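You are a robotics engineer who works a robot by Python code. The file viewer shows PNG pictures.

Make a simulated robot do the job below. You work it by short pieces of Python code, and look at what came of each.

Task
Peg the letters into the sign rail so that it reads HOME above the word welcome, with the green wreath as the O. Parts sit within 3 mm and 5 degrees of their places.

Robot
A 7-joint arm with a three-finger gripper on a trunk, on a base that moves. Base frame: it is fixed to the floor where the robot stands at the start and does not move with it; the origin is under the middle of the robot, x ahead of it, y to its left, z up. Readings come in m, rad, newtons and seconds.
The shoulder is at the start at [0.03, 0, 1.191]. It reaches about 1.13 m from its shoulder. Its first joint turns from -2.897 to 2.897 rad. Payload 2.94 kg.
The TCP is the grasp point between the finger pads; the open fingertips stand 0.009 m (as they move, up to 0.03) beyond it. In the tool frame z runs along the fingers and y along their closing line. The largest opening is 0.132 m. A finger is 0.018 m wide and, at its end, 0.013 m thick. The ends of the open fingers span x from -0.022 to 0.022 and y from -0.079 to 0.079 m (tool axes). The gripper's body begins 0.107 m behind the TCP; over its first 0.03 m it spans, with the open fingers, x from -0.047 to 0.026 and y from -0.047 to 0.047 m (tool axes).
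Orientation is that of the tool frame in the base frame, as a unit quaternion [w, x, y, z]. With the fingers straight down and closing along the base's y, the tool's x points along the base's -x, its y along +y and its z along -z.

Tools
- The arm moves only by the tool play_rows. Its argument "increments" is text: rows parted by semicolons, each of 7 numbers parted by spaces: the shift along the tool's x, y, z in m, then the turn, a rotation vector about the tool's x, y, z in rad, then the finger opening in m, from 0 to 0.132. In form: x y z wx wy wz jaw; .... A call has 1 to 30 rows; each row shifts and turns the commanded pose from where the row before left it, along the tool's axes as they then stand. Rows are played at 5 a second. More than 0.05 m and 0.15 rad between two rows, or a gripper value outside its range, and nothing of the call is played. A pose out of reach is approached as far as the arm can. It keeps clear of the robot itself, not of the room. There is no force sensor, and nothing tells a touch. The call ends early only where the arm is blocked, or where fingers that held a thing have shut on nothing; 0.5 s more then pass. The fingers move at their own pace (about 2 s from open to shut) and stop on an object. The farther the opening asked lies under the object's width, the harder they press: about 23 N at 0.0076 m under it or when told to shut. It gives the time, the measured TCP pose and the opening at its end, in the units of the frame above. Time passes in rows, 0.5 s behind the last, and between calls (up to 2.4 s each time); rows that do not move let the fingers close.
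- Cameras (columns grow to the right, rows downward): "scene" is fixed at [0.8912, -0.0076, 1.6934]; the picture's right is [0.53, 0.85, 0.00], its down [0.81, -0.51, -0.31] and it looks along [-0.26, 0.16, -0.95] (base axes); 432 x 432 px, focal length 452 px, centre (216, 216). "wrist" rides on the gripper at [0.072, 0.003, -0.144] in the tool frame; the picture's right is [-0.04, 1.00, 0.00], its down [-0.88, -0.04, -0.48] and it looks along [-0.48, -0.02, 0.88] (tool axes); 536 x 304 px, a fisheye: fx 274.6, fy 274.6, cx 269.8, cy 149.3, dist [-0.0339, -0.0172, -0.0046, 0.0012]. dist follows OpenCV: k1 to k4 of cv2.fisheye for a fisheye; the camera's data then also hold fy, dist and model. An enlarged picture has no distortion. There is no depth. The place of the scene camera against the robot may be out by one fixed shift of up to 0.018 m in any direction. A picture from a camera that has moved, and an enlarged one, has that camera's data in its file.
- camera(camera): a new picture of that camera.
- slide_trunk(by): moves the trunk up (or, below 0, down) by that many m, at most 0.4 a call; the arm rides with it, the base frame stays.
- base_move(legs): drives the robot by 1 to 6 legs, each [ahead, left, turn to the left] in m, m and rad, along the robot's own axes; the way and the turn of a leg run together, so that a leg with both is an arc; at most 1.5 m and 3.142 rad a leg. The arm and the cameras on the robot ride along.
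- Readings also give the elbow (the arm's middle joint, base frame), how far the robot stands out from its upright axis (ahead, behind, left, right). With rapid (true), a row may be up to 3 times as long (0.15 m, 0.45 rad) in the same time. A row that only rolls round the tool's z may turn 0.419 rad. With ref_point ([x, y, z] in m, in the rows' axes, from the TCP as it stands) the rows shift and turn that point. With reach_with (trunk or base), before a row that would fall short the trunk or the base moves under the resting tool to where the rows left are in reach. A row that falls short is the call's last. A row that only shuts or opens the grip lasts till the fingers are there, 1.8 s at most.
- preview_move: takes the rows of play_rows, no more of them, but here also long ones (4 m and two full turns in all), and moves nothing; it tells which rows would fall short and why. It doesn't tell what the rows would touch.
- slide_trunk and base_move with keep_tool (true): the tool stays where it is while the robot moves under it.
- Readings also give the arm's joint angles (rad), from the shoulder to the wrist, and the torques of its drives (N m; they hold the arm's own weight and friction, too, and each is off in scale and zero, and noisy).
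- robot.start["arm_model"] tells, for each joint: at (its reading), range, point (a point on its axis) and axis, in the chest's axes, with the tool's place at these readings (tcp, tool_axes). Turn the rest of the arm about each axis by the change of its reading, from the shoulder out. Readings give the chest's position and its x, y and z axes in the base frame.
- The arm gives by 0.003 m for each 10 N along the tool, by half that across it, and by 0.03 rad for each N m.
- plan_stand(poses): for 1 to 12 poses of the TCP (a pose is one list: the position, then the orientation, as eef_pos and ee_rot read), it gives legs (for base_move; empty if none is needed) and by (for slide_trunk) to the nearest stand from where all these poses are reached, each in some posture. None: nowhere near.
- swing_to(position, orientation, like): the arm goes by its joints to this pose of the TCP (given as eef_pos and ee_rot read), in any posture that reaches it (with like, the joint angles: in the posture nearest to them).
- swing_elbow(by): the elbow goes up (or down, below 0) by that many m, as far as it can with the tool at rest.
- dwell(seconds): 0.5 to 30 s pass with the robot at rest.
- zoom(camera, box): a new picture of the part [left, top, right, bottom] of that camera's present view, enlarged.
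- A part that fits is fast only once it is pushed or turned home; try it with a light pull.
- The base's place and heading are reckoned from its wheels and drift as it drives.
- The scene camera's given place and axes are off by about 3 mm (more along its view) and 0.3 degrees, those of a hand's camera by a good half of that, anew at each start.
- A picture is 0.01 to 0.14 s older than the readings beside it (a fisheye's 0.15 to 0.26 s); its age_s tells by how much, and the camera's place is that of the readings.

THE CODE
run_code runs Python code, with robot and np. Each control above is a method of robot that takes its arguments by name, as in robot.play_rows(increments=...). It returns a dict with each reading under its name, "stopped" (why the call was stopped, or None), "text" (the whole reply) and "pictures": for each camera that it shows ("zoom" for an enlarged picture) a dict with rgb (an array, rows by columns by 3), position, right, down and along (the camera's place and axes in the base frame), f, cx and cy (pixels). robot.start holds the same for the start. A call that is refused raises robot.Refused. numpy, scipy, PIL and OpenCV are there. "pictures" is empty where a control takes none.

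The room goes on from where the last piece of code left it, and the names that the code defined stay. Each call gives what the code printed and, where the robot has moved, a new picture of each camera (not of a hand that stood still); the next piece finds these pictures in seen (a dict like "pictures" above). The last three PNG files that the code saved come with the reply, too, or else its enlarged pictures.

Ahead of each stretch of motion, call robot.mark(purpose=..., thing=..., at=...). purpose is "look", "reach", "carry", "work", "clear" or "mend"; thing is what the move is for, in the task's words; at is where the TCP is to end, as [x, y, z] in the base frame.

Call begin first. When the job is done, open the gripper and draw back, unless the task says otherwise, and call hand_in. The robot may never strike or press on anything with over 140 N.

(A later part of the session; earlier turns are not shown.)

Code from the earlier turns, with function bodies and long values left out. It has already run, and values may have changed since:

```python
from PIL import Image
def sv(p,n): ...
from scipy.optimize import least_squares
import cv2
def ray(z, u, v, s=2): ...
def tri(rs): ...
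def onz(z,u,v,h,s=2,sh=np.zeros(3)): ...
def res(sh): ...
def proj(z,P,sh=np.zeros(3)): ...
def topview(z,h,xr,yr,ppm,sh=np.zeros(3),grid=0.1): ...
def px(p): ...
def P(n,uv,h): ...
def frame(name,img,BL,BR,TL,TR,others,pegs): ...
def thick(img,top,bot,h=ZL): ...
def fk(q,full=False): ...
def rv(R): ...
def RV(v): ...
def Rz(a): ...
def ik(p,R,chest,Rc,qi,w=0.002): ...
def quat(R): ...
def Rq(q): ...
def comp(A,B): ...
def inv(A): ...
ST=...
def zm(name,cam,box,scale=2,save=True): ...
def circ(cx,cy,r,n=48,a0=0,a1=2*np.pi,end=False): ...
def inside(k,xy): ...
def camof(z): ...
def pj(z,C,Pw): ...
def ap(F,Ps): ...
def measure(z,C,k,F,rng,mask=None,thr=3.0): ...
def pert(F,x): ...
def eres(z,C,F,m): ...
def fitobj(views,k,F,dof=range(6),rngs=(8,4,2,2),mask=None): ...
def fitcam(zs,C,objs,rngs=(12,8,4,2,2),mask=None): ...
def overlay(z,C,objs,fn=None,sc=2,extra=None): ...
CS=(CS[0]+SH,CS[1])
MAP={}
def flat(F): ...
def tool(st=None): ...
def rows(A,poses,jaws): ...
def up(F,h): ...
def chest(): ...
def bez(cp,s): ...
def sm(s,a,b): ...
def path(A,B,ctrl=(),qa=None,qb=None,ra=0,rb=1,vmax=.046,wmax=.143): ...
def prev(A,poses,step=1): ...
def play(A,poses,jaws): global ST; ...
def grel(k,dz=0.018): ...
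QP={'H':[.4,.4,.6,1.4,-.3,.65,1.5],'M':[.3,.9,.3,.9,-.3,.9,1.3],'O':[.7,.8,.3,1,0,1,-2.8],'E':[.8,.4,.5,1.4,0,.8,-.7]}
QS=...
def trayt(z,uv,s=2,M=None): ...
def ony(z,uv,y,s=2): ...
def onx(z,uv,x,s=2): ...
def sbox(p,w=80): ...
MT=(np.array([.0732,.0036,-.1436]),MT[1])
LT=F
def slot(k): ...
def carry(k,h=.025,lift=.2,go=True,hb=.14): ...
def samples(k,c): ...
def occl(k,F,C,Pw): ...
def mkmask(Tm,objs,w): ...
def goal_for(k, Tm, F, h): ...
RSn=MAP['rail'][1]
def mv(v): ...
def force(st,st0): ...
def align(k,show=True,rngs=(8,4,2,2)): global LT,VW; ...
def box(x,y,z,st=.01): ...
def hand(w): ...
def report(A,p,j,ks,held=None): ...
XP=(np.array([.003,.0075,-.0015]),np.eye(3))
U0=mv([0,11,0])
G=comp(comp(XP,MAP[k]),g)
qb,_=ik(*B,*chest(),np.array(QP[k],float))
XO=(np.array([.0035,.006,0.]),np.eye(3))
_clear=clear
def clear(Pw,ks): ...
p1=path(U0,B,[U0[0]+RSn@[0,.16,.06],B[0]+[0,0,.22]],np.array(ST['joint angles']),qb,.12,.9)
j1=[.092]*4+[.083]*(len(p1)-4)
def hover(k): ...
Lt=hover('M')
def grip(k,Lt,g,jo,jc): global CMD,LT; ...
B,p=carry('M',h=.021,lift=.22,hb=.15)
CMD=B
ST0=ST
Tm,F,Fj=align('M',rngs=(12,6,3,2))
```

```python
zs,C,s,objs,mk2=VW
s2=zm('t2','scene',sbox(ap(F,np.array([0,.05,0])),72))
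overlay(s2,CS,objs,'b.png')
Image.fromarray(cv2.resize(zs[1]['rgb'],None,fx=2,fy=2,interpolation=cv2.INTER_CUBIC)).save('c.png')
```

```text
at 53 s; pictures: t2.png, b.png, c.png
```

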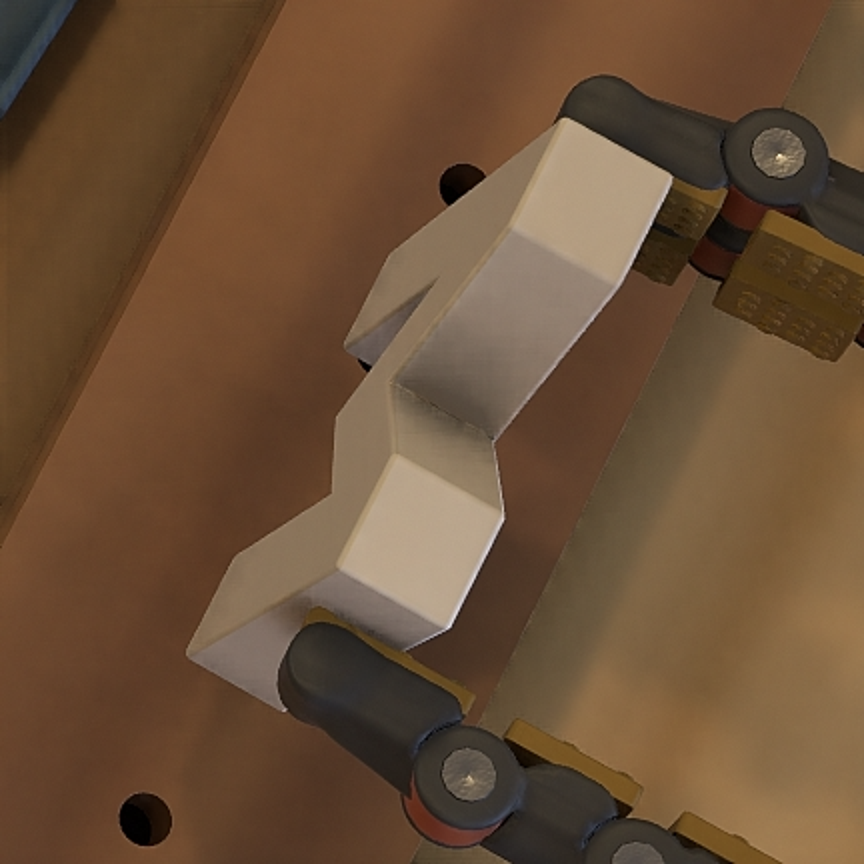

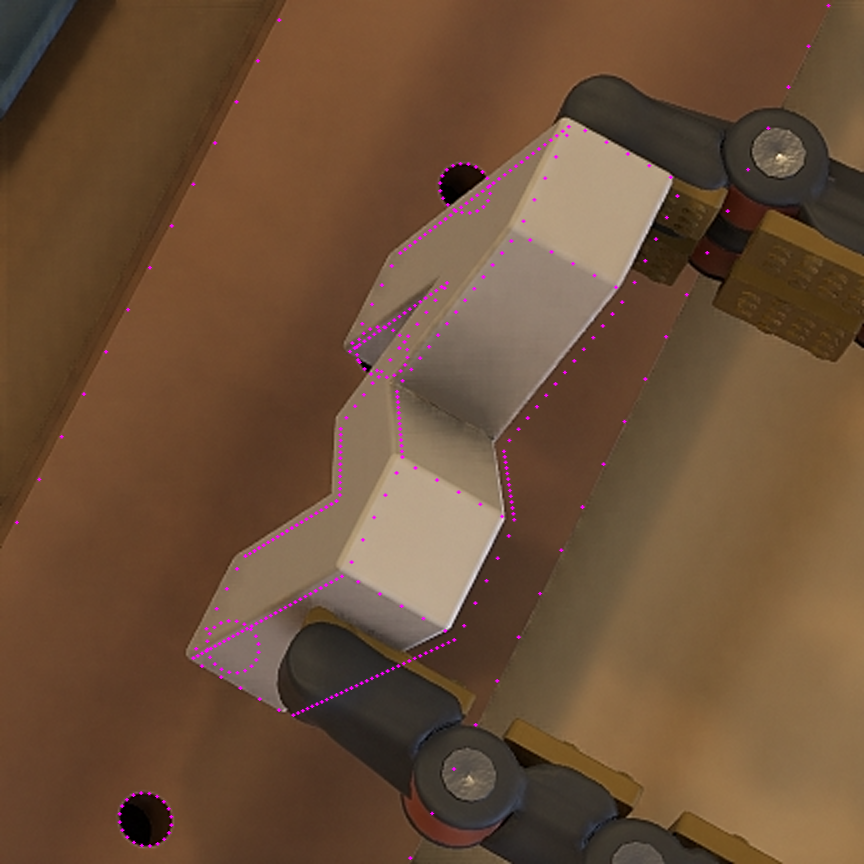

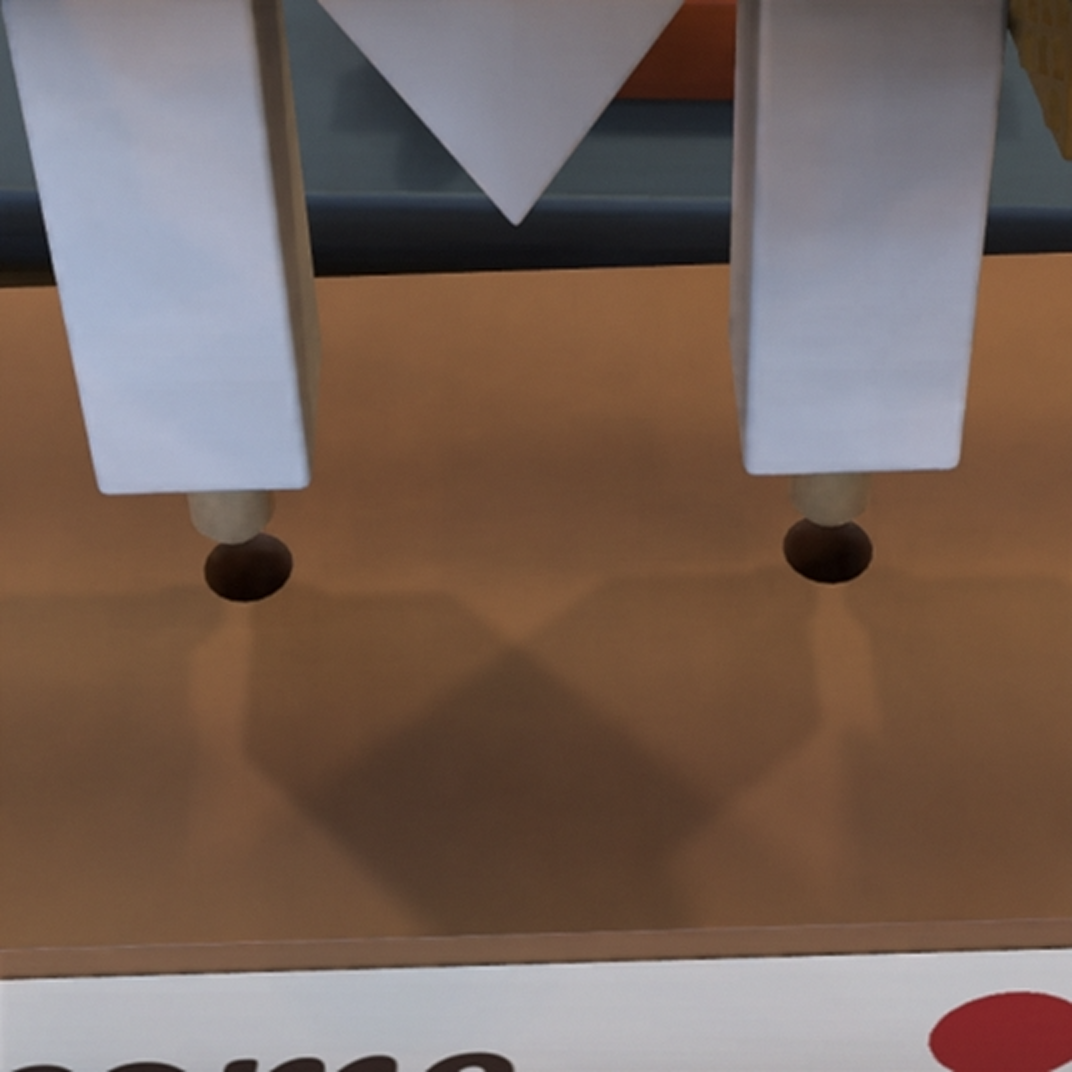

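```python
def fuse(k):
    # wrist fit, scaled along the wrist camera's line of sight to agree with the scene camera
    zs,C,s,objs,mk2=VW;F=objs[k];d=F[0]-C[0];d/=np.linalg.norm(d);x=np.zeros(2)
    ex=lambda x:(F[0]+d*x[0],F[1]@RV([x[1],0,0]))
    for rg in(5,3,2):
        m=measure(s,CS,k,ex(x),rg,mk2);f=least_squares(lambda x:eres(s,CS,ex(x),m),x,loss='cauchy',f_scale=rg/4,x_scale=1e-3);x=f.x
    e=comp(inv(slot(k)),ex(x));print('fused:',e[0]*1000,np.degrees(rv(e[1])).round(2),x[0]*1000,np.median(np.abs(f.fun)));return ex(x)
Ff=fuse('M')
p=[mv([.45,-d,-.15]) for d in(3,5.5,7.5,9.5,12,14)]
play(CMD,p,.066);CMD=p[-1];print('force',force(ST,ST0));XO=(np.array([.0025,.0057,0.]),np.eye(3))
Tm,F,Fj=align('M');Ff=fuse('M')
```

```text
fused: [-0.5164 20.7599 -0.0822] [ 0.25 -0.1  -0.  ] 1.5939926093734555 0.28432961463530304
time: 54.1
eef_pos: [0.921, 0.2743, 0.875]
ee_rot: [-0.635, -0.182, 0.735, -0.152]
opening: 0.076
joint angles: [-0.318, 0.813, 0.421, 1.356, -1.435, 1.48, -0.553]
joint torques: [-0.51, -45.93, -30.08, -6.34, -1.59, 1.97, -0.14]
elbow: [1.0186, 0.6197, 1.2484]
joints allow a turn about the tool's z of: [3.665, -2.443]
trunk travel left (down, up): [-0.124, 0.416]
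robot x, y, heading: [0.8115, 0.9783, -1.338]
stands out: [0.763, 0.28, 0.296, 0.271]
chest position: [0.8172, 0.9702, 1.0606]
chest axes: [[0.229, -0.9734, -0.006], [0.9734, 0.229, -0.0023], [0.0036, -0.0053, 1.0]]
force [0.249  0.0799 0.214 ]
wrist: letter in slot [-0.4179  8.6444 -0.3083] [ 0.49 -0.12  0.08] (1998, 0.22) (298, 0.21)
scene: [-0.9428  8.6425 -0.1589] [ 0.23 -0.18 -0.07] (225, 0.26)
joint: [-0.4071  8.5991 -0.078 ] [ 0.22 -0.13  0.11] (531, 0.32)
rail shift [ 0.0077 -0.0255  0.    ] (60, 0.15)
slip [ 0.0014 -0.0267 -0.0248] [ 0.01  0.01 -0.  ]  read-map [ 4.5955  6.2557 -0.4841] cmd-map [ 2.797   6.7307 -1.5439]
fused: [-0.4142  8.9292 -0.0385] [ 0.18 -0.12  0.08] -0.3922754888057616 0.49071176448387477
at 54 s; pictures: scene, wrist, a.png
```

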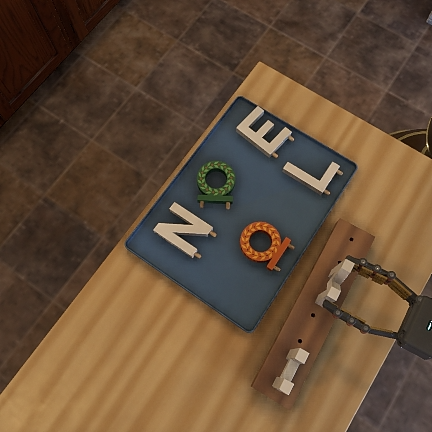

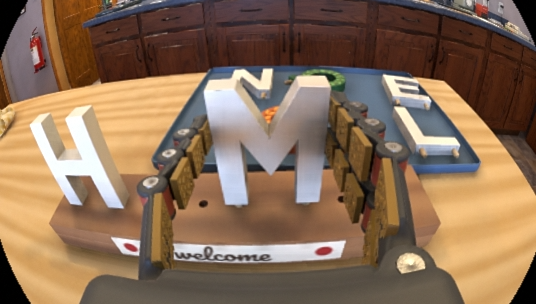

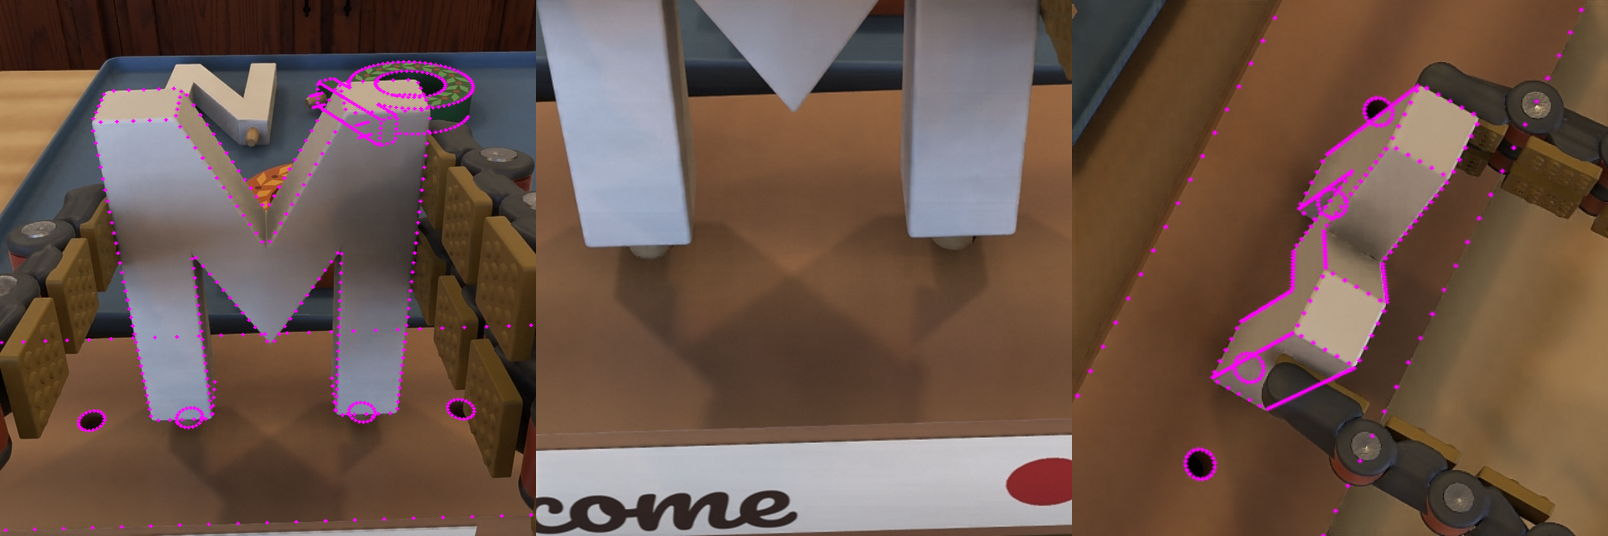

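```python
robot.mark(purpose='work',thing='letter M',at=mv([0,-8,0])[0].tolist())
p=[mv([.2,-d,0]) for d in(3.5,7,9.5,11.5,13.5,13.5)]
play(CMD,p,.066);CMD=p[-1];print('force',force(ST,ST0));XO=(np.array([.0033,.006,0.]),np.eye(3))
Tm,F,Fj=align('M');Ff=fuse('M')
```

```text
time: 55.5
eef_pos: [0.919, 0.2747, 0.867]
ee_rot: [-0.638, -0.181, 0.732, -0.156]
opening: 0.076
joint angles: [-0.316, 0.836, 0.422, 1.34, -1.442, 1.485, -0.541]
joint torques: [-0.66, -33.37, -20.86, -4.09, 0.12, -1.57, -0.08]
elbow: [1.0236, 0.6107, 1.2402]
joints allow a turn about the tool's z of: [3.665, -2.443]
trunk travel left (down, up): [-0.124, 0.416]
robot x, y, heading: [0.8115, 0.9783, -1.338]
stands out: [0.763, 0.28, 0.296, 0.271]
chest position: [0.8161, 0.9732, 1.0606]
chest axes: [[0.229, -0.9734, -0.0039], [0.9734, 0.229, -0.0024], [0.0032, -0.0032, 1.0]]
force [ 1.2657 14.7889  0.9089]
wrist: letter in slot [-0.2728  0.4294 -0.4906] [ 0.82 -0.09  0.02] (1958, 0.22) (299, 0.24)
scene: [-0.4233  0.4252 -0.1926] [ 0.55 -0.1  -0.16] (222, 0.23)
joint: [-0.2822  0.4983 -0.2844] [ 0.62 -0.09 -0.01] (532, 0.28)
rail shift [ 0.0361 -0.0321  0.    ] (62, 0.17)
slip [0.0663 0.0302 0.1351] [-0.17 -0.04  0.06]  read-map [ 2.4545  6.2848 -0.0303] cmd-map [ 2.5633  6.5368 -6.5902]
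fused: [-0.2667  0.8063 -0.1274] [ 0.47 -0.09  0.02] -0.5234796195810887 0.22404044610484514
at 56 s; pictures: scene, wrist, a.png
```

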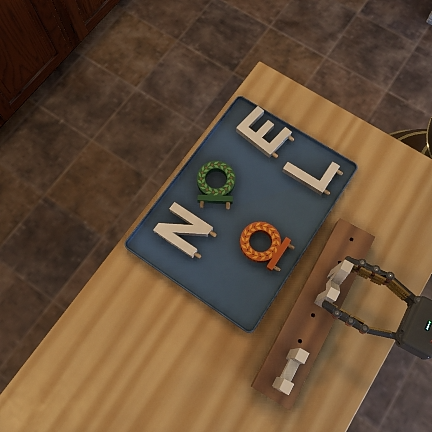

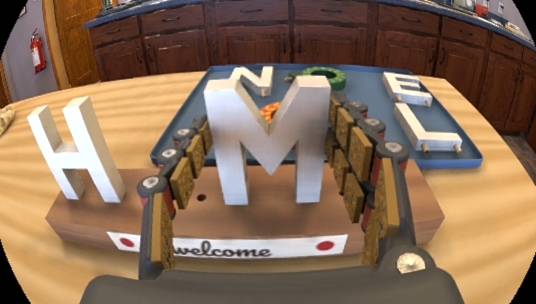

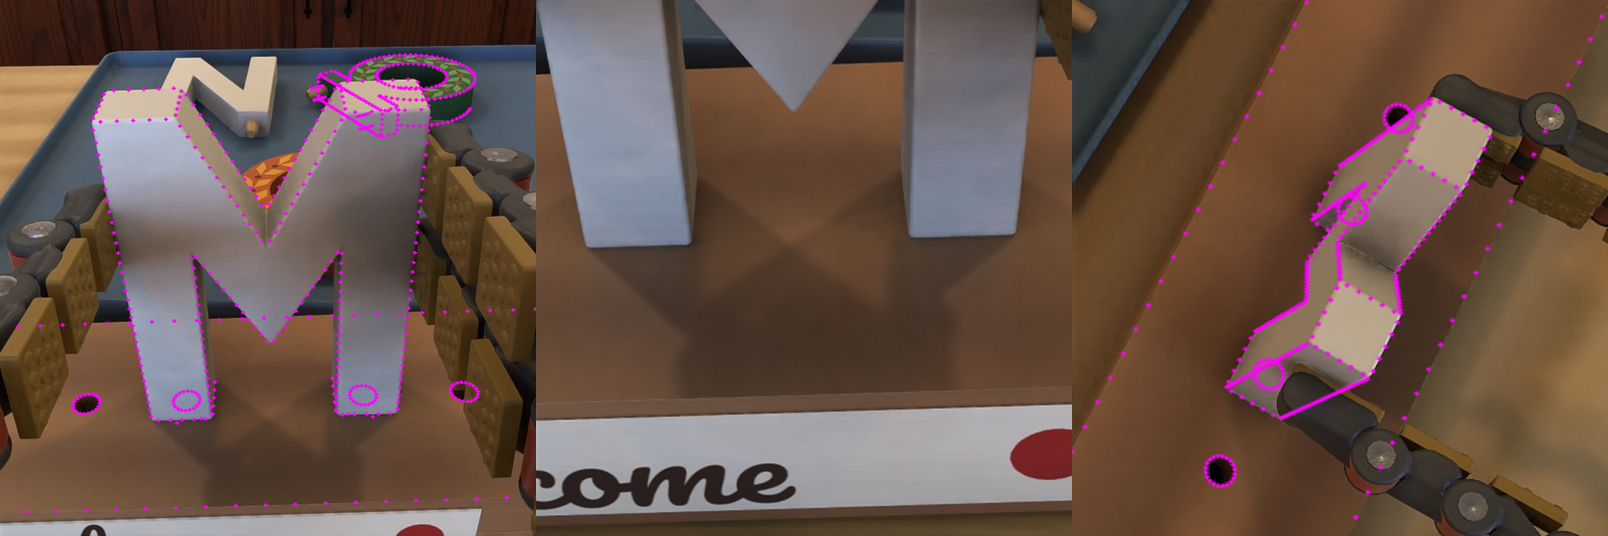

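```python
U0=mv([0,5,0]);k='O';g=grel(k,.0215);G=comp(comp(XP,MAP[k]),g);B=(G[0]-G[1][:,2]*.032,G[1])
qb,e=ik(*B,*chest(),np.array(QP[k],float));print(qb,e)
p1=path(U0,B,[U0[0]+RSn@[0,.17,.07],B[0]+[0,0,.2]],np.array(ST['joint angles']),qb,.1,.92)
j1=[.092]*3+[.032]*(len(p1)-3)
report(U0,p1,j1,'HM');t=prev(CMD,p1);print(len(p1),t)
cl=[clear(ap(T,hand(w)),'HM') for T in p1[3:] for w in(.092,.032)]
if 'every row' in t and min(cl)>.02:
    robot.mark(purpose='clear',thing='letter M',at=U0[0].tolist())
    play(CMD,[U0,U0],[.066,.092]);CMD=U0
    assert ST['opening']>.088
    robot.mark(purpose='reach',thing='green wreath',at=G[0].tolist())
    play(CMD,p1,j1);CMD=B;MAP['M']=slot('M')
    Lt=hover('O')
```

```text
[ 0.5876  0.8645  0.2791  0.9477  0.002   1.051  -2.8938] 5.286802718449994e-06
clear mm [  7   5  20  33  50  61  71  82  94 106 120 138 159 178 199 223 245 258 262 259]
lowest [0.84  0.866 0.9   0.925 0.939 0.944 0.945 0.945 0.944 0.942 0.94  0.937 0.932 0.926 0.917 0.901 0.875 0.838 0.81  0.795]
20 every row is in reach
time: 56.6
eef_pos: [0.9188, 0.2752, 0.8673]
ee_rot: [-0.637, -0.183, 0.733, -0.154]
opening: 0.0924
joint angles: [-0.316, 0.827, 0.424, 1.349, -1.438, 1.482, -0.543]
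joint torques: [-0.21, -44.87, -29.45, -6.3, -1.27, 1.93, -0.18]
elbow: [1.0225, 0.6141, 1.245]
joints allow a turn about the tool's z of: [3.665, -2.443]
trunk travel left (down, up): [-0.124, 0.416]
robot x, y, heading: [0.8116, 0.9783, -1.338]
stands out: [0.77, 0.28, 0.296, 0.271]
chest position: [0.8166, 0.97, 1.0602]
chest axes: [[0.229, -0.9734, -0.0059], [0.9734, 0.229, -0.0023], [0.0036, -0.0052, 1.0]]
time: 61.7
eef_pos: [0.5543, 0.2274, 0.8252]
ee_rot: [0.001, -0.464, 0.886, 0.003]
opening: 0.0317
joint angles: [0.585, 0.885, 0.162, 1.072, -0.002, 1.021, -2.889]
joint torques: [-0.59, -49.7, -35.05, -9.98, -0.4, 0.22, -0.03]
elbow: [0.6865, 0.5806, 1.2777]
joints allow a turn about the tool's z of: [5.76, 0.0]
trunk travel left (down, up): [-0.124, 0.416]
robot x, y, heading: [0.8115, 0.9783, -1.338]
stands out: [0.74, 0.28, 0.288, 0.504]
chest position: [0.8117, 0.9689, 1.0607]
chest axes: [[0.229, -0.9734, -0.0056], [0.9734, 0.229, 0.0024], [-0.0011, -0.006, 1.0]]
(442, 0.18) moved [ 2.2364 -0.0611  0.5757] tool in letter [-0.3446 83.7394 53.5866] [-0.57 -0.3  -0.14]
at 62 s; pictures: scene, wrist, a.png
```

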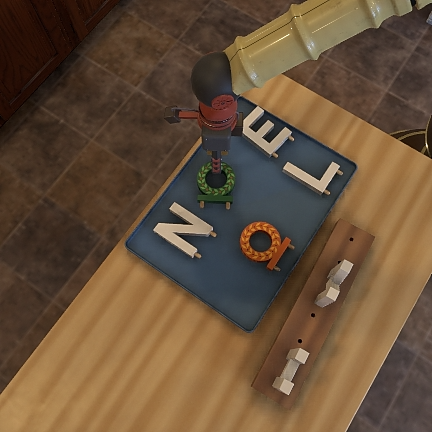

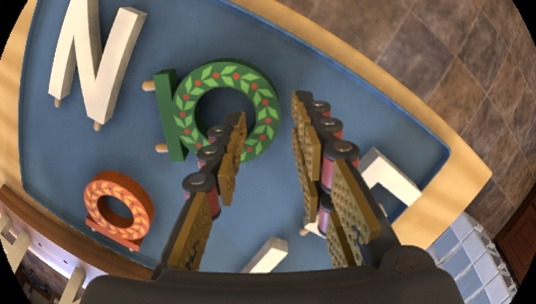

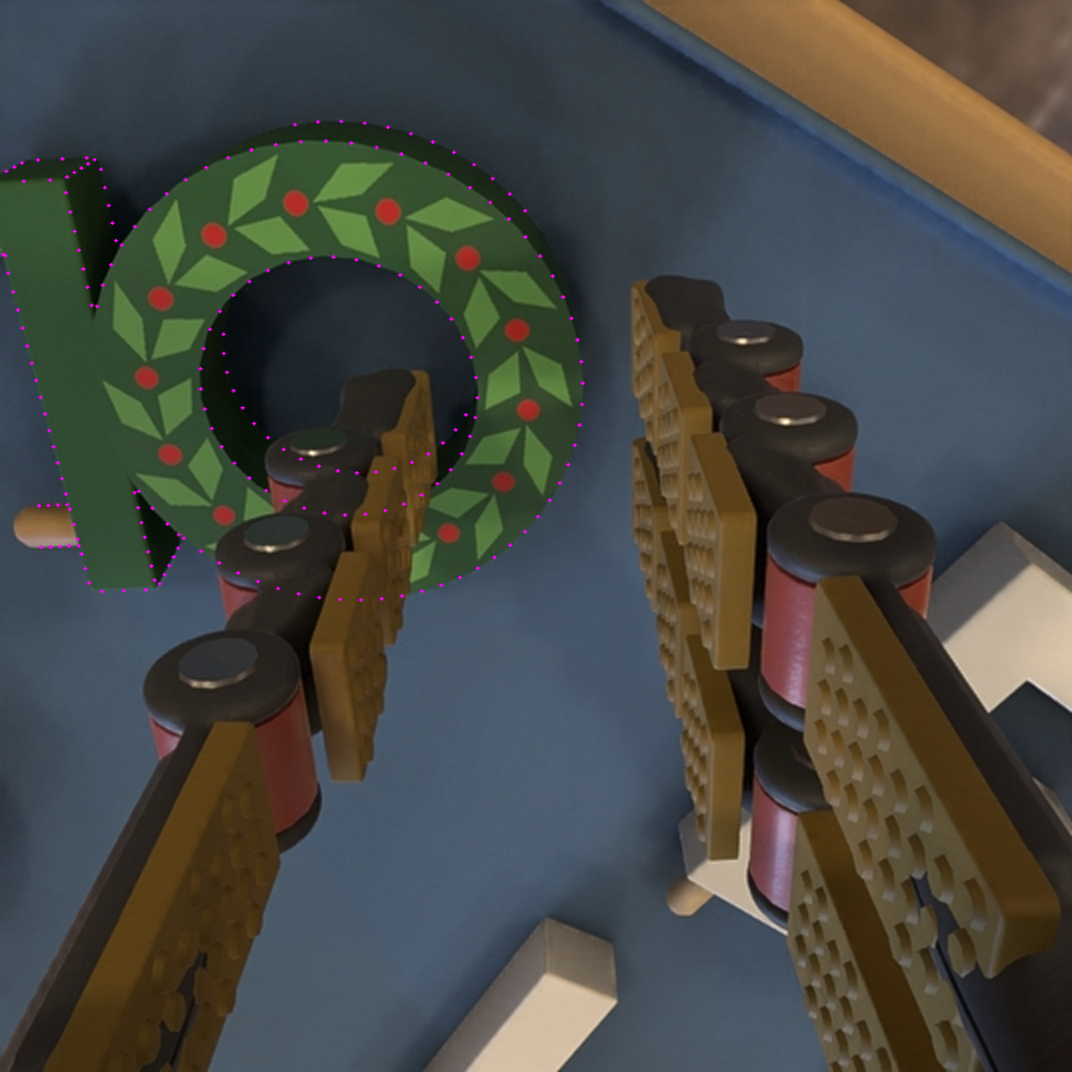

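```python
# keep the tool level: take only half of the measured tilt
T=inv(Lt);w=rv(grel('O')[1].T@T[1]);Lt2=inv((T[0],T[1]@RV(-w*[.5,.5,0])))
grip('O',Lt2,grel('O',.0215),.032,.009)
B,p=carry('O',h=.021,lift=.25,hb=.26);report(CMD,p,[.02]*len(p),'HM',LT)
```

```text
time: 63.9
eef_pos: [0.5546, 0.2258, 0.7925]
ee_rot: [0.001, -0.464, 0.886, -0.001]
opening: 0.0187
joint angles: [0.586, 0.913, 0.183, 1.07, 0.007, 0.969, -2.896]
joint torques: [-0.39, -51.1, -34.78, -9.58, -0.24, 0.0, -0.03]
elbow: [0.6819, 0.5761, 1.2641]
joints allow a turn about the tool's z of: [5.76, 0.0]
trunk travel left (down, up): [-0.124, 0.416]
robot x, y, heading: [0.8115, 0.9783, -1.338]
stands out: [0.739, 0.28, 0.288, 0.504]
chest position: [0.8116, 0.9687, 1.0607]
chest axes: [[0.229, -0.9734, -0.0058], [0.9734, 0.229, 0.0026], [-0.0012, -0.0062, 1.0]]
(158, 0.14) tool in letter [ 0.3583 82.6091 21.603 ] [ 0.  83.  21.5] [-0.1  -0.03  0.88]
clear mm [233 228 213 190 164 143 125 110  98  87  78  70  60  50  37  20   0   1   9  10]
lowest [0.771 0.798 0.835 0.87  0.896 0.913 0.923 0.93  0.933 0.935 0.936 0.935 0.932 0.928 0.921 0.909 0.886 0.847 0.818 0.803]
at 64 s; pictures: scene, wrist, a.png
```

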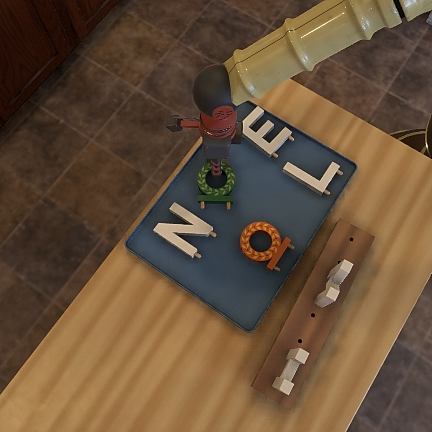

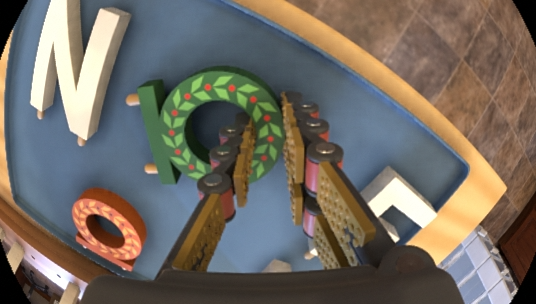

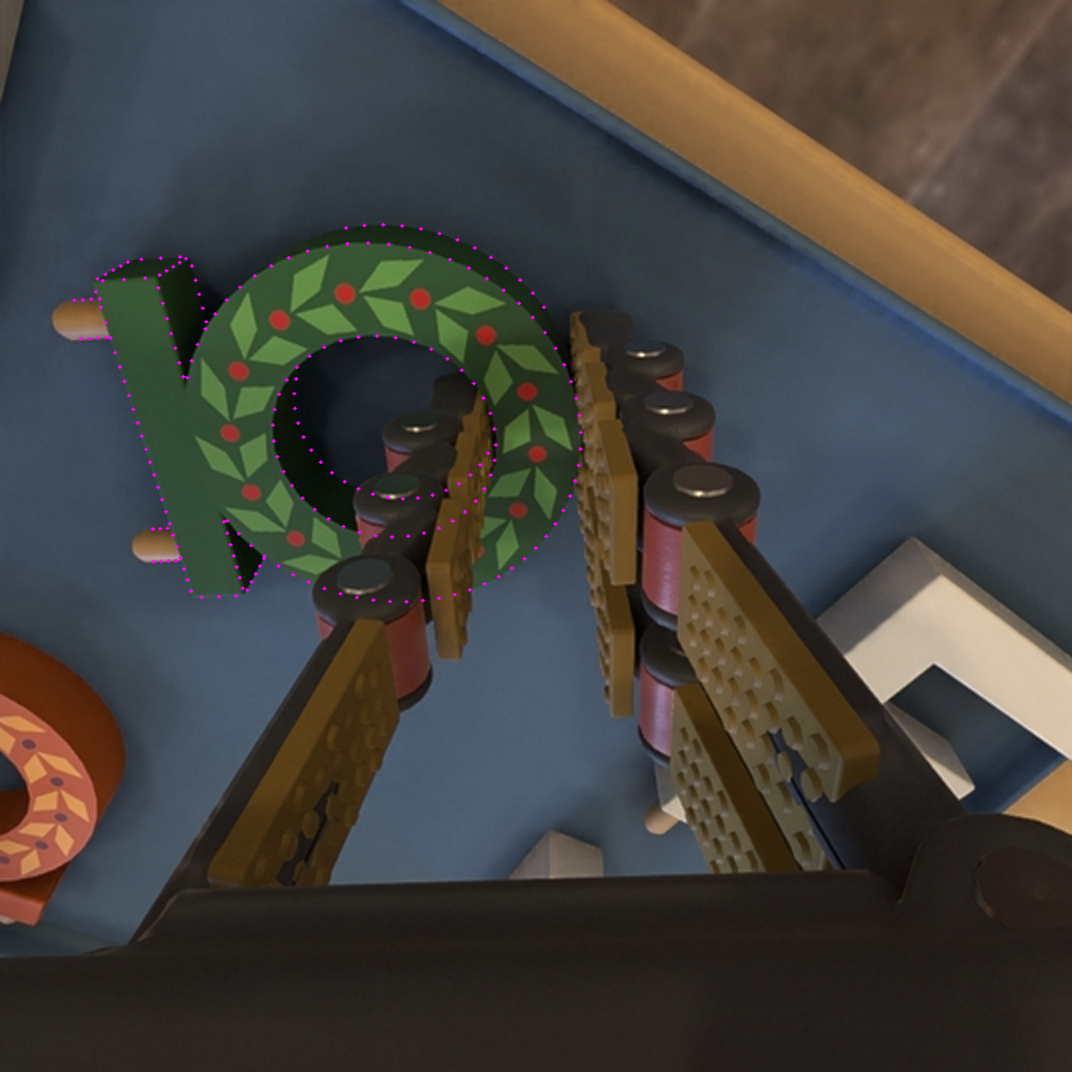

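```python
k='O';XO=(np.array([.003,.0062,-.0005]),np.eye(3))
B=comp(up(comp(XO,slot(k)),.118),inv(LT));qb,e=ik(*B,*chest(),np.array(QS[k],float))
p=path(CMD,B,[CMD[0]+[0,0,.22],B[0]+[0,0,.07]],np.array(ST['joint angles']),qb,.06,.95)
report(CMD,p,[.02]*len(p),'HM',LT);t=prev(CMD,p+[up(B,-.125)]);print(t)
cl=[clear(ap(comp(T,LT),box((-.04,.04),(-.0145,.099),(-.009,.009))),'HM') for T in p]
if 'every row' in t and min(cl)>.008:
    robot.mark(purpose='carry',thing='green wreath',at=(B[0]-[0,0,.118]).tolist())
    play(CMD,p,.009);CMD=B
    z=zm('g1','wrist',[130,20,410,300],save=False);mk=mkmask((np.zeros(3),np.eye(3)),{},ST['opening']+.004)
    L2,q=fitobj([(z,MT)],k,LT,rngs=(10,5,3,2),mask=mk);d=comp(inv(LT),L2);print(q,'slip',d[0]*1000,np.degrees(rv(d[1])));LT=L2
    overlay(z,MT,{k:LT},'a.png',1);F=comp(comp(inv(XO),tool()),LT);e=comp(inv(slot(k)),F);print(e[0]*1000,np.degrees(rv(e[1])))
```

```text
clear mm [232 225 205 176 150 127 108  91  77  66  57  50  44  39  34  29  19  11]
lowest [0.771 0.798 0.834 0.864 0.883 0.894 0.901 0.905 0.908 0.911 0.913 0.915 0.917 0.919 0.921 0.921 0.913 0.899]
every row is in reach
time: 68.7
eef_pos: [0.9578, 0.1958, 0.9976]
ee_rot: [0.607, 0.603, -0.371, -0.363]
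opening: 0.0183
joint angles: [-0.309, 0.888, 0.262, 1.176, -1.529, 1.613, -2.367]
joint torques: [-0.51, -49.3, -33.81, -8.67, -1.82, 1.75, -0.03]
elbow: [1.0213, 0.6087, 1.2589]
joints allow a turn about the tool's z of: [5.585, -0.524]
trunk travel left (down, up): [-0.124, 0.416]
robot x, y, heading: [0.8115, 0.9783, -1.338]
stands out: [0.845, 0.28, 0.296, 0.271]
chest position: [0.8162, 0.9693, 1.0613]
chest axes: [[0.229, -0.9734, -0.0065], [0.9734, 0.229, -0.0024], [0.0038, -0.0058, 1.0]]
(165, 0.15) slip [-0.0371 -0.0342  0.0848] [-0.0576  0.1748 -0.0158]
[ -0.3616 119.0981  -0.0786] [-0.2128  0.0792  0.1464]
at 69 s; pictures: scene, wrist, a.png
```

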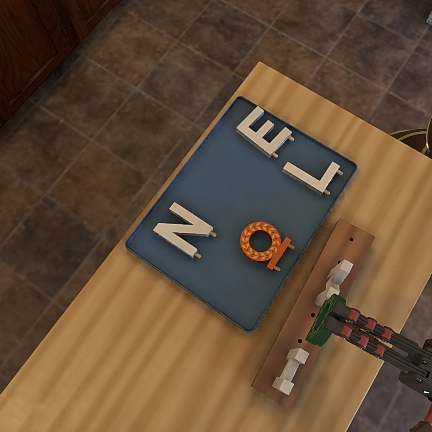

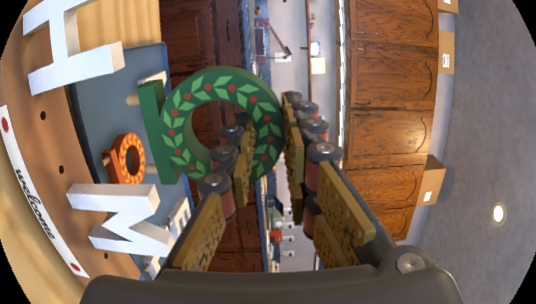

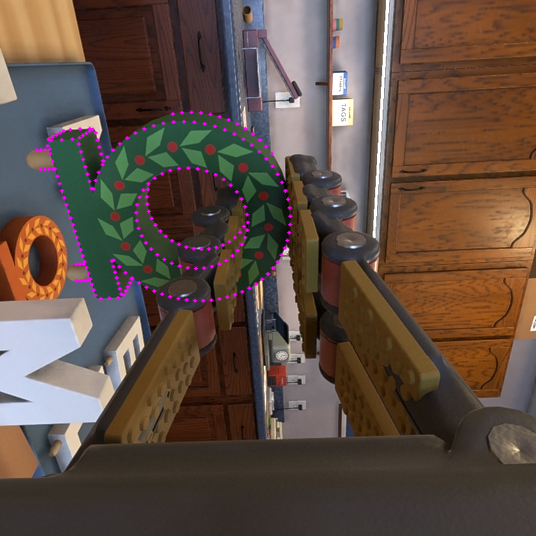

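```python
B=up(CMD,-.098);p=path(CMD,B,vmax=.03)
play(CMD,p,.009);CMD=B;ST0=ST
Tm,F,Fj=align('O',rngs=(10,6,3,2));Ff=fuse('O')
```

```text
time: 70.3
eef_pos: [0.9583, 0.1968, 0.9]
ee_rot: [0.607, 0.603, -0.37, -0.362]
opening: 0.0183
joint angles: [-0.311, 1.042, 0.284, 1.093, -1.525, 1.611, -2.272]
joint torques: [-0.88, -51.28, -32.75, -7.62, -1.67, 1.85, -0.08]
elbow: [1.0355, 0.5864, 1.1893]
joints allow a turn about the tool's z of: [5.411, -0.698]
trunk travel left (down, up): [-0.124, 0.416]
robot x, y, heading: [0.8115, 0.9783, -1.338]
stands out: [0.845, 0.28, 0.296, 0.271]
chest position: [0.8164, 0.969, 1.0613]
chest axes: [[0.229, -0.9734, -0.0068], [0.9734, 0.229, -0.0025], [0.004, -0.006, 1.0]]
wrist: letter in slot [ 0.2079 20.7439 -0.8808] [0.91 0.03 0.34] (1410, 0.33) (264, 0.24)
scene: [ 0.2585 20.7448 -0.9759] [ 0.32 -0.15 -0.07] (135, 0.23)
joint: [ 0.2639 20.6672 -1.0039] [ 0.8  -0.08  0.34] (387, 0.28)
numpy/_core/fromnumeric.py:3860: RuntimeWarning: Mean of empty slice.
  return _methods._mean(a, axis=axis, dtype=dtype,
numpy/_core/_methods.py:144: RuntimeWarning: invalid value encountered in scalar divide
  ret = ret.dtype.type(ret / rcount)
rail shift [ 1469.2333 -2805.211      0.    ] (0, nan)
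slip [-0.066  -0.0057 -0.0084] [ 0.09  0.01 -0.02]  read-map [3.0314 6.5992 0.6457] cmd-map [ 2.5979  6.3053 -0.9452]
fused: [ 0.2511 20.6947 -0.978 ] [0.25 0.03 0.34] 0.11724541470397881 0.3525573946584653
at 70 s; pictures: scene, wrist, a.png
```

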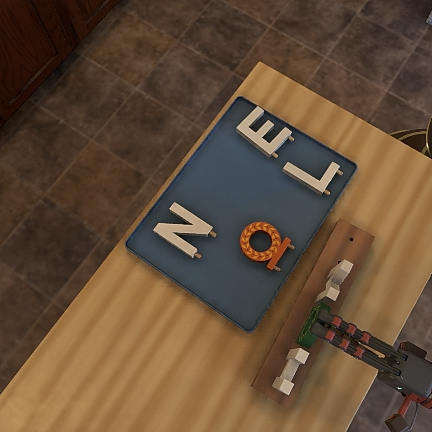

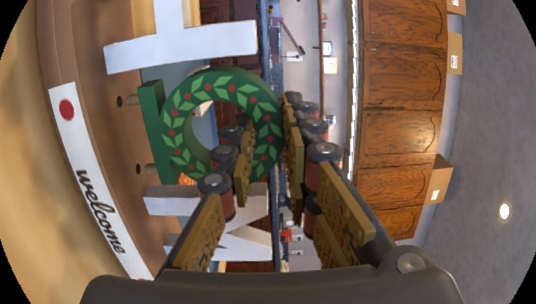

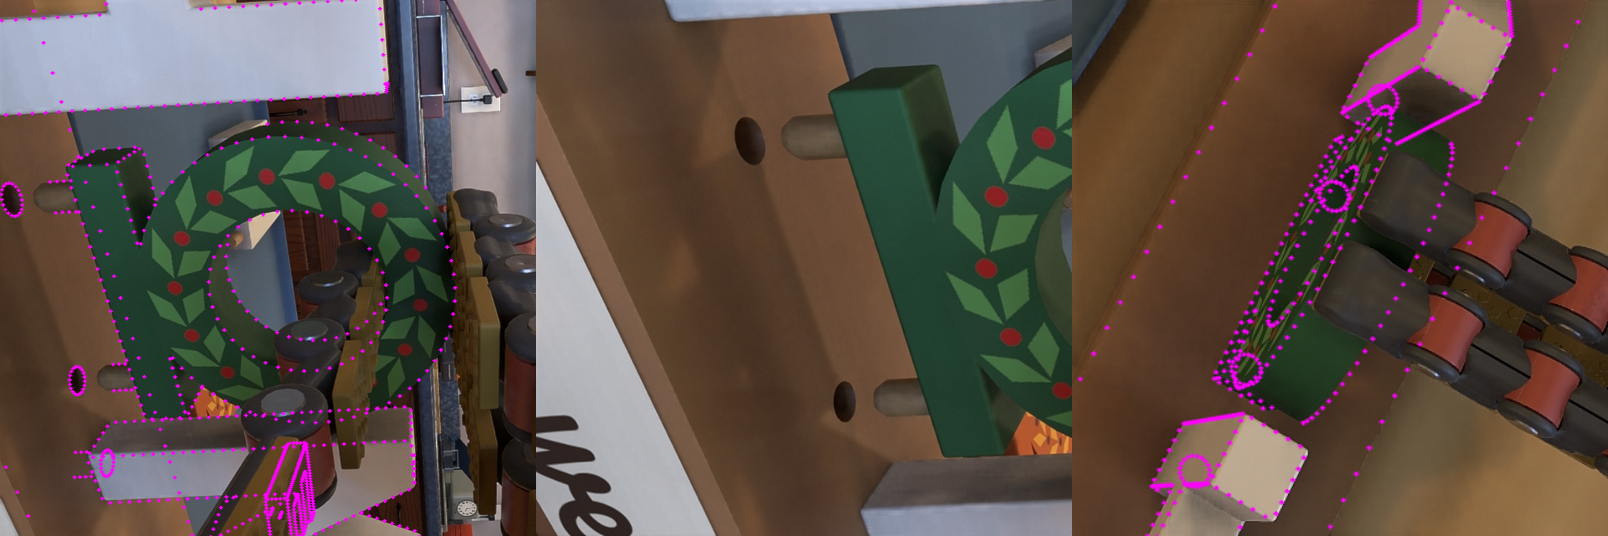

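```python
import warnings;warnings.filterwarnings('ignore')
p=[mv([-.25,-d,.85]) for d in(3,5.5,7.5,9.5,12,14)]
play(CMD,p,.009);CMD=p[-1];print('force',force(ST,ST0));XO=(np.array([.0032,.0062,0.]),np.eye(3))
Tm,F,Fj=align('O');Ff=fuse('O')
```

```text
time: 71.9
eef_pos: [0.959, 0.1967, 0.885]
ee_rot: [0.607, 0.603, -0.371, -0.363]
opening: 0.0183
joint angles: [-0.311, 1.068, 0.284, 1.075, -1.524, 1.609, -2.264]
joint torques: [-0.44, -50.1, -33.01, -7.98, -1.69, 1.92, -0.09]
elbow: [1.0367, 0.5851, 1.1797]
joints allow a turn about the tool's z of: [5.411, -0.698]
trunk travel left (down, up): [-0.124, 0.416]
robot x, y, heading: [0.8115, 0.9783, -1.338]
stands out: [0.846, 0.28, 0.296, 0.271]
chest position: [0.8163, 0.9691, 1.0613]
chest axes: [[0.229, -0.9734, -0.0067], [0.9734, 0.229, -0.0025], [0.004, -0.006, 1.0]]
force [-0.0364 -0.137   0.5847]
wrist: letter in slot [0.0447 5.161  0.8912] [-0.35 -0.03 -0.06] (1212, 0.27) (234, 0.28)
scene: [-0.053   5.1636  1.218 ] [-0.96 -0.14 -0.65] (96, 0.56)
joint: [0.0389 5.1684 0.9713] [-0.58 -0.08 -0.09] (354, 0.44)
rail shift [ 1460.0319 -2787.6395     0.    ] (0, nan)
slip [-0.1998  0.0075  0.0307] [ 0.01 -0.08 -0.16]  read-map [3.9802 6.1951 0.7537] cmd-map [3.7156 6.1742 0.1628]
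fused: [ 0.5155  4.594  -0.1668] [ 0.3  -0.03 -0.06] 1.2894053019874052 0.3219354736026533
at 72 s; pictures: scene, wrist, a.png
```

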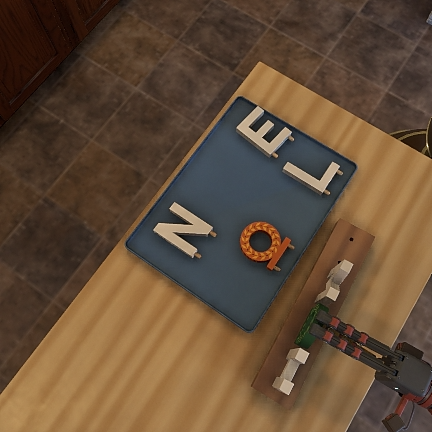

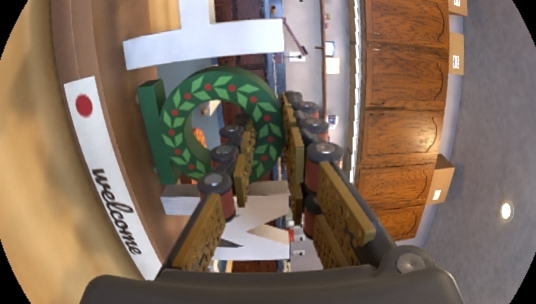

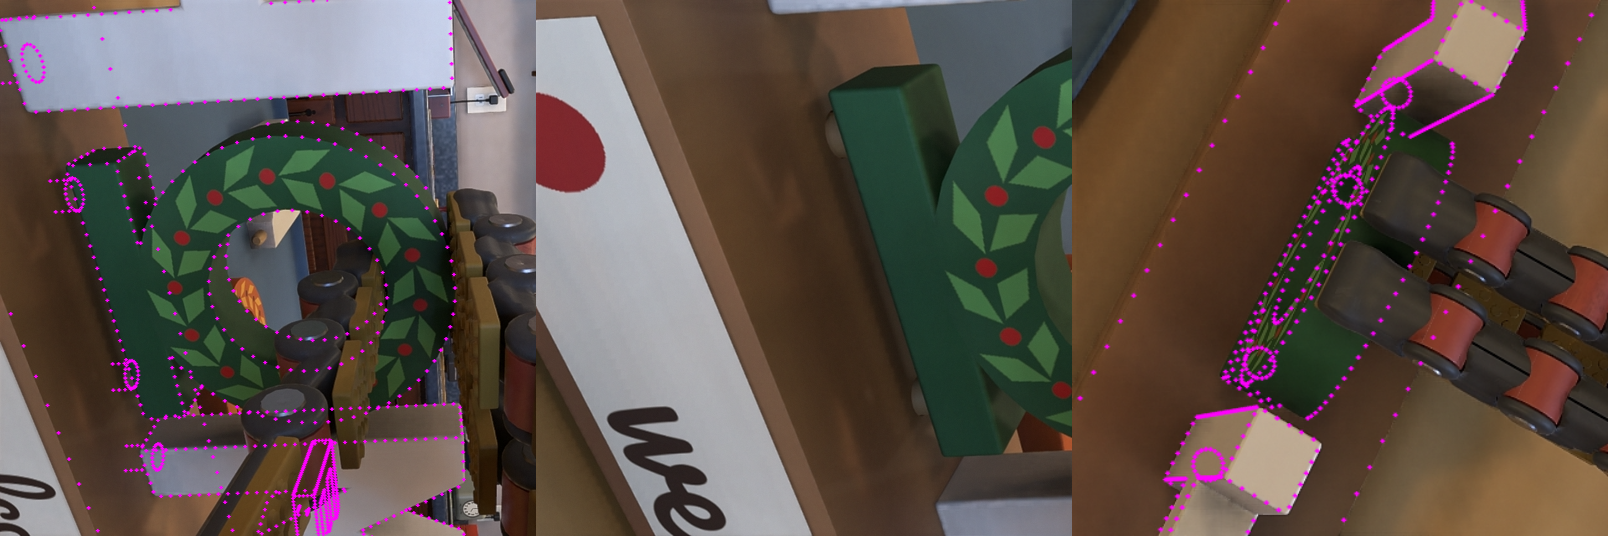

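```python
robot.mark(purpose='work',thing='green wreath',at=mv([0,-5,0])[0].tolist())
CF=CMD
p=[mv([0,-d,0]) for d in(3.5,7,10,13,16,16)]
play(CMD,p,.009);CMD=p[-1];print('force',force(ST,ST0))
Tm,F,Fj=align('O');Ff=fuse('O')
```

```text
time: 73.2
eef_pos: [0.9577, 0.197, 0.8811]
ee_rot: [0.615, 0.594, -0.37, -0.364]
opening: 0.0188
joint angles: [-0.309, 1.105, 0.279, 1.044, -1.536, 1.625, -2.258]
joint torques: [-1.24, -31.52, -18.04, -3.61, 1.08, -3.23, -0.07]
elbow: [1.0393, 0.5782, 1.1653]
joints allow a turn about the tool's z of: [5.411, -0.698]
trunk travel left (down, up): [-0.124, 0.416]
robot x, y, heading: [0.8115, 0.9784, -1.338]
stands out: [0.847, 0.28, 0.296, 0.271]
chest position: [0.8156, 0.9734, 1.0608]
chest axes: [[0.2289, -0.9734, -0.0029], [0.9734, 0.2289, -0.0025], [0.0031, -0.0023, 1.0]]
force [ 3.7424 21.2164  0.8323]
wrist: letter in slot [-0.2266  0.2066  0.767 ] [-0.13 -0.09 -0.15] (1063, 0.28) (226, 0.23)
scene: [-0.3962  0.2074  1.1374] [-0.73 -0.17 -0.83] (92, 0.69)
joint: [-0.1748  0.1124  0.682 ] [-0.44 -0.16 -0.16] (331, 0.38)
rail shift [ 1338.7723 -2556.0784     0.    ] (0, nan)
slip [0.6173 0.2928 1.8461] [-1.16  0.14  0.39]  read-map [2.5466 6.7326 2.5951] cmd-map [  3.582    6.4116 -10.0959]
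fused: [-0.1005  0.062   0.4856] [-0.44 -0.09 -0.15] 0.3405456076401389 0.6954788056336281
at 73 s; pictures: scene, wrist, a.png
```

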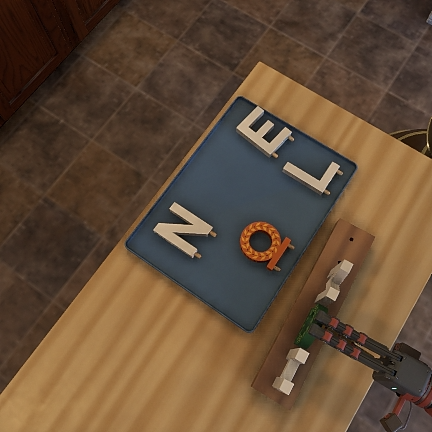

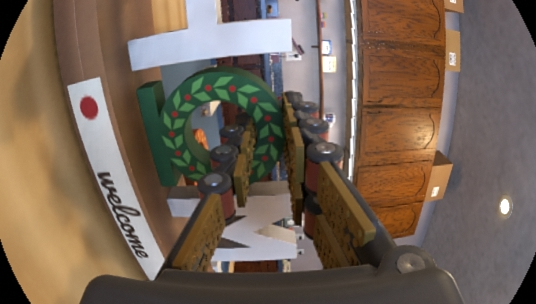

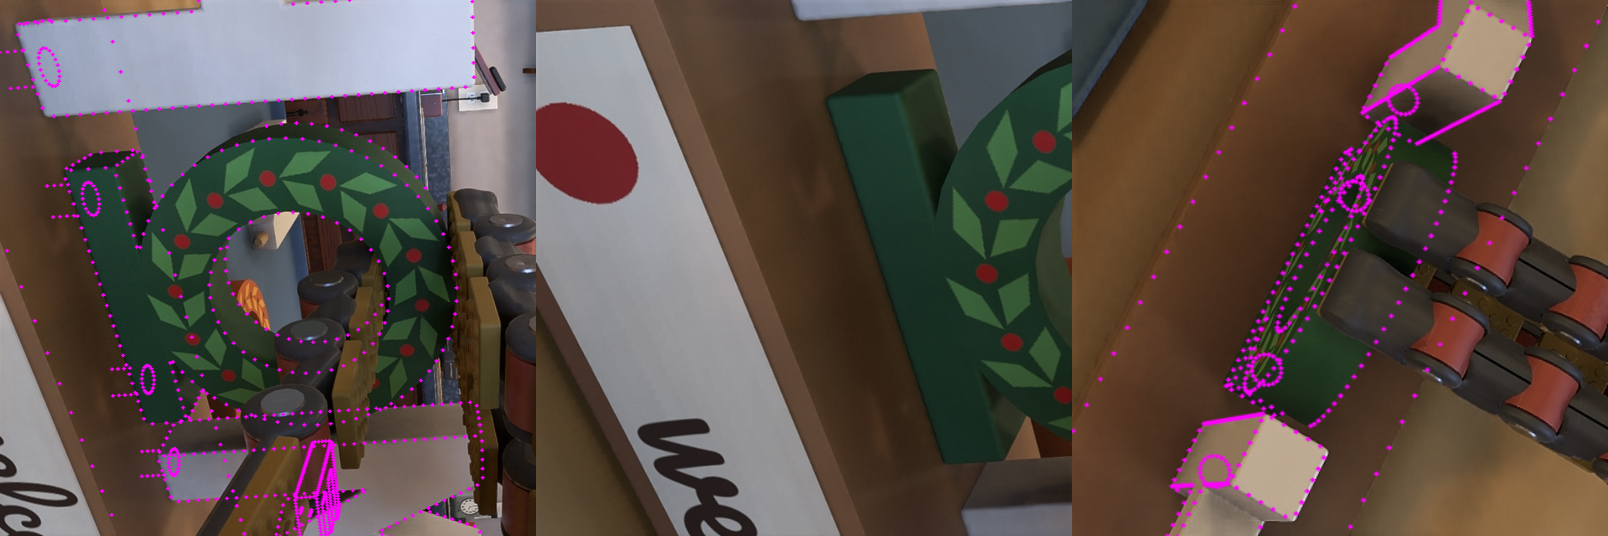

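```python
U0=mv([0,10.3,0]);k='E';gE=grel(k,.0212);gE=(gE[0]+[.0015,0,0],gE[1]);XP=(np.array([.0045,.0075,-.001]),np.eye(3))
G=comp(comp(XP,MAP[k]),gE);B=(G[0]-G[1][:,2]*.03,G[1])
qb,e=ik(*B,*chest(),np.array(QP[k],float));print(qb,e)
out=[(U0[0]+RSn@[0,a,b],U0[1]) for a,b in((0,.012),(0,.03),(.004,.044))];U1=out[-1]
p1=out+path(U1,B,[U1[0]+RSn@[0,.15,.03],B[0]+[0,0,.2]],np.array(ST['joint angles']),qb,.05,.92)
j1=[.032]*3+[.025]*(len(p1)-3)
report(U0,p1,j1,'HMO');t=prev(CMD,p1);print(len(p1),t)
cl=[clear(ap(T,hand(.032)),'HMO') for T in p1[2:]]
if 'every row' in t and min(cl)>.02:
    robot.mark(purpose='clear',thing='green wreath',at=U1[0].tolist())
    play(CMD,[mv([0,6,0]),U0,U0],[.009,.009,.032]);CMD=U0
    assert ST['opening']>.029
    play(CMD,p1[:3],j1[:3]);CMD=U1
    robot.mark(purpose='reach',thing='letter E',at=G[0].tolist())
    play(CMD,p1[3:],j1[3:]);CMD=B;MAP['O']=slot('O')
    Lt=hover('E')
```

```text
[ 0.7348  0.5664  0.4635  1.2584  0.0014  0.855  -0.7844] 7.942714674450998e-06
clear mm [  0   4  20  28  22  22  30  37  41  47  52  60  71  83  97 112 127 142 157 170 184 196 208 221 235 251 269 290 309 319 317]
lowest [0.822 0.822 0.824 0.835 0.862 0.892 0.915 0.929 0.936 0.94  0.942 0.944 0.945 0.946 0.946 0.946 0.945 0.943 0.942 0.939 0.936 0.933 0.927 0.921 0.913 0.904
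 0.892 0.873 0.837 0.808 0.793]
Traceback (most recent call last):
  File "code48", line 8, in <module>
    report(U0,p1,j1,'HMO');t=prev(CMD,p1);print(len(p1),t)
                             ~~~~^^^^^^^^
  File "code18", line 24, in prev
    return robot.preview_move(increments=rows(A,ps,[.08]*len(ps)))['text']
           ~~~~~~~~~~~~~~~~~~^^^^^^^^^^^^^^^^^^^^^^^^^^^^^^^^^^^^^
Refused: the rows must be a list of 1 to 30 entries
at 73 s; pictures: none, as the robot has not moved
```

```python
p1=out+path(U1,B,[U1[0]+RSn@[0,.17,.045],B[0]+[0,0,.19]],np.array(ST['joint angles']),qb,.05,.92)
j1=[.032]*3+[.025]*(len(p1)-3)
t=prev(CMD,p1,2);cl=[clear(ap(T,hand(.032)),'HMO') for T in p1[2:]];print(len(p1),t,min(cl))
if 'every row' in t and min(cl)>.02:
    robot.mark(purpose='clear',thing='green wreath',at=U1[0].tolist())
    play(CMD,[mv([0,6,0]),U0,U0]+p1[:3],[.009,.009,.032]+j1[:3]);CMD=U1
    assert ST['opening']>.029 and not ST['stopped']
    robot.mark(purpose='reach',thing='letter E',at=G[0].tolist())
    play(CMD,p1[3:],j1[3:]);CMD=B;MAP['O']=slot('O')
    Lt=hover('E')
```

```text
31 every row is in reach 0.027024976313764215
time: 75.3
eef_pos: [0.9994, 0.2163, 0.8849]
ee_rot: [0.608, 0.602, -0.37, -0.363]
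opening: 0.0316
joint angles: [-0.37, 1.084, 0.278, 1.058, -1.48, 1.651, -2.271]
joint torques: [-0.43, -49.71, -32.72, -7.66, -1.64, 1.77, -0.07]
elbow: [1.0606, 0.5951, 1.1715]
joints allow a turn about the tool's z of: [5.411, -0.698]
trunk travel left (down, up): [-0.124, 0.416]
robot x, y, heading: [0.8115, 0.9783, -1.338]
stands out: [0.835, 0.28, 0.322, 0.271]
chest position: [0.8171, 0.9705, 1.0602]
chest axes: [[0.2288, -0.9734, -0.0064], [0.9735, 0.2288, -0.0029], [0.0043, -0.0055, 1.0]]
time: 81.9
eef_pos: [0.4991, 0.3595, 0.8243]
ee_rot: [0.001, 0.6, 0.8, 0.001]
opening: 0.0249
joint angles: [0.735, 0.548, 0.44, 1.307, 0.003, 0.841, -0.789]
joint torques: [-0.7, -42.04, -32.19, -8.89, -0.14, 0.27, -0.11]
elbow: [0.6613, 0.6612, 1.3393]
joints allow a turn about the tool's z of: [3.665, -2.094]
trunk travel left (down, up): [-0.124, 0.416]
robot x, y, heading: [0.8115, 0.9783, -1.338]
stands out: [0.593, 0.28, 0.288, 0.512]
chest position: [0.8115, 0.97, 1.0597]
chest axes: [[0.229, -0.9734, -0.0044], [0.9734, 0.229, 0.0025], [-0.0014, -0.0049, 1.0]]
(369, 0.23) moved [ 0.5814 -0.1635  0.3687] tool in letter [ 8.08   88.3761 51.8244] [-0.25  0.18 -0.33]
at 82 s; pictures: scene, wrist, a.png
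```

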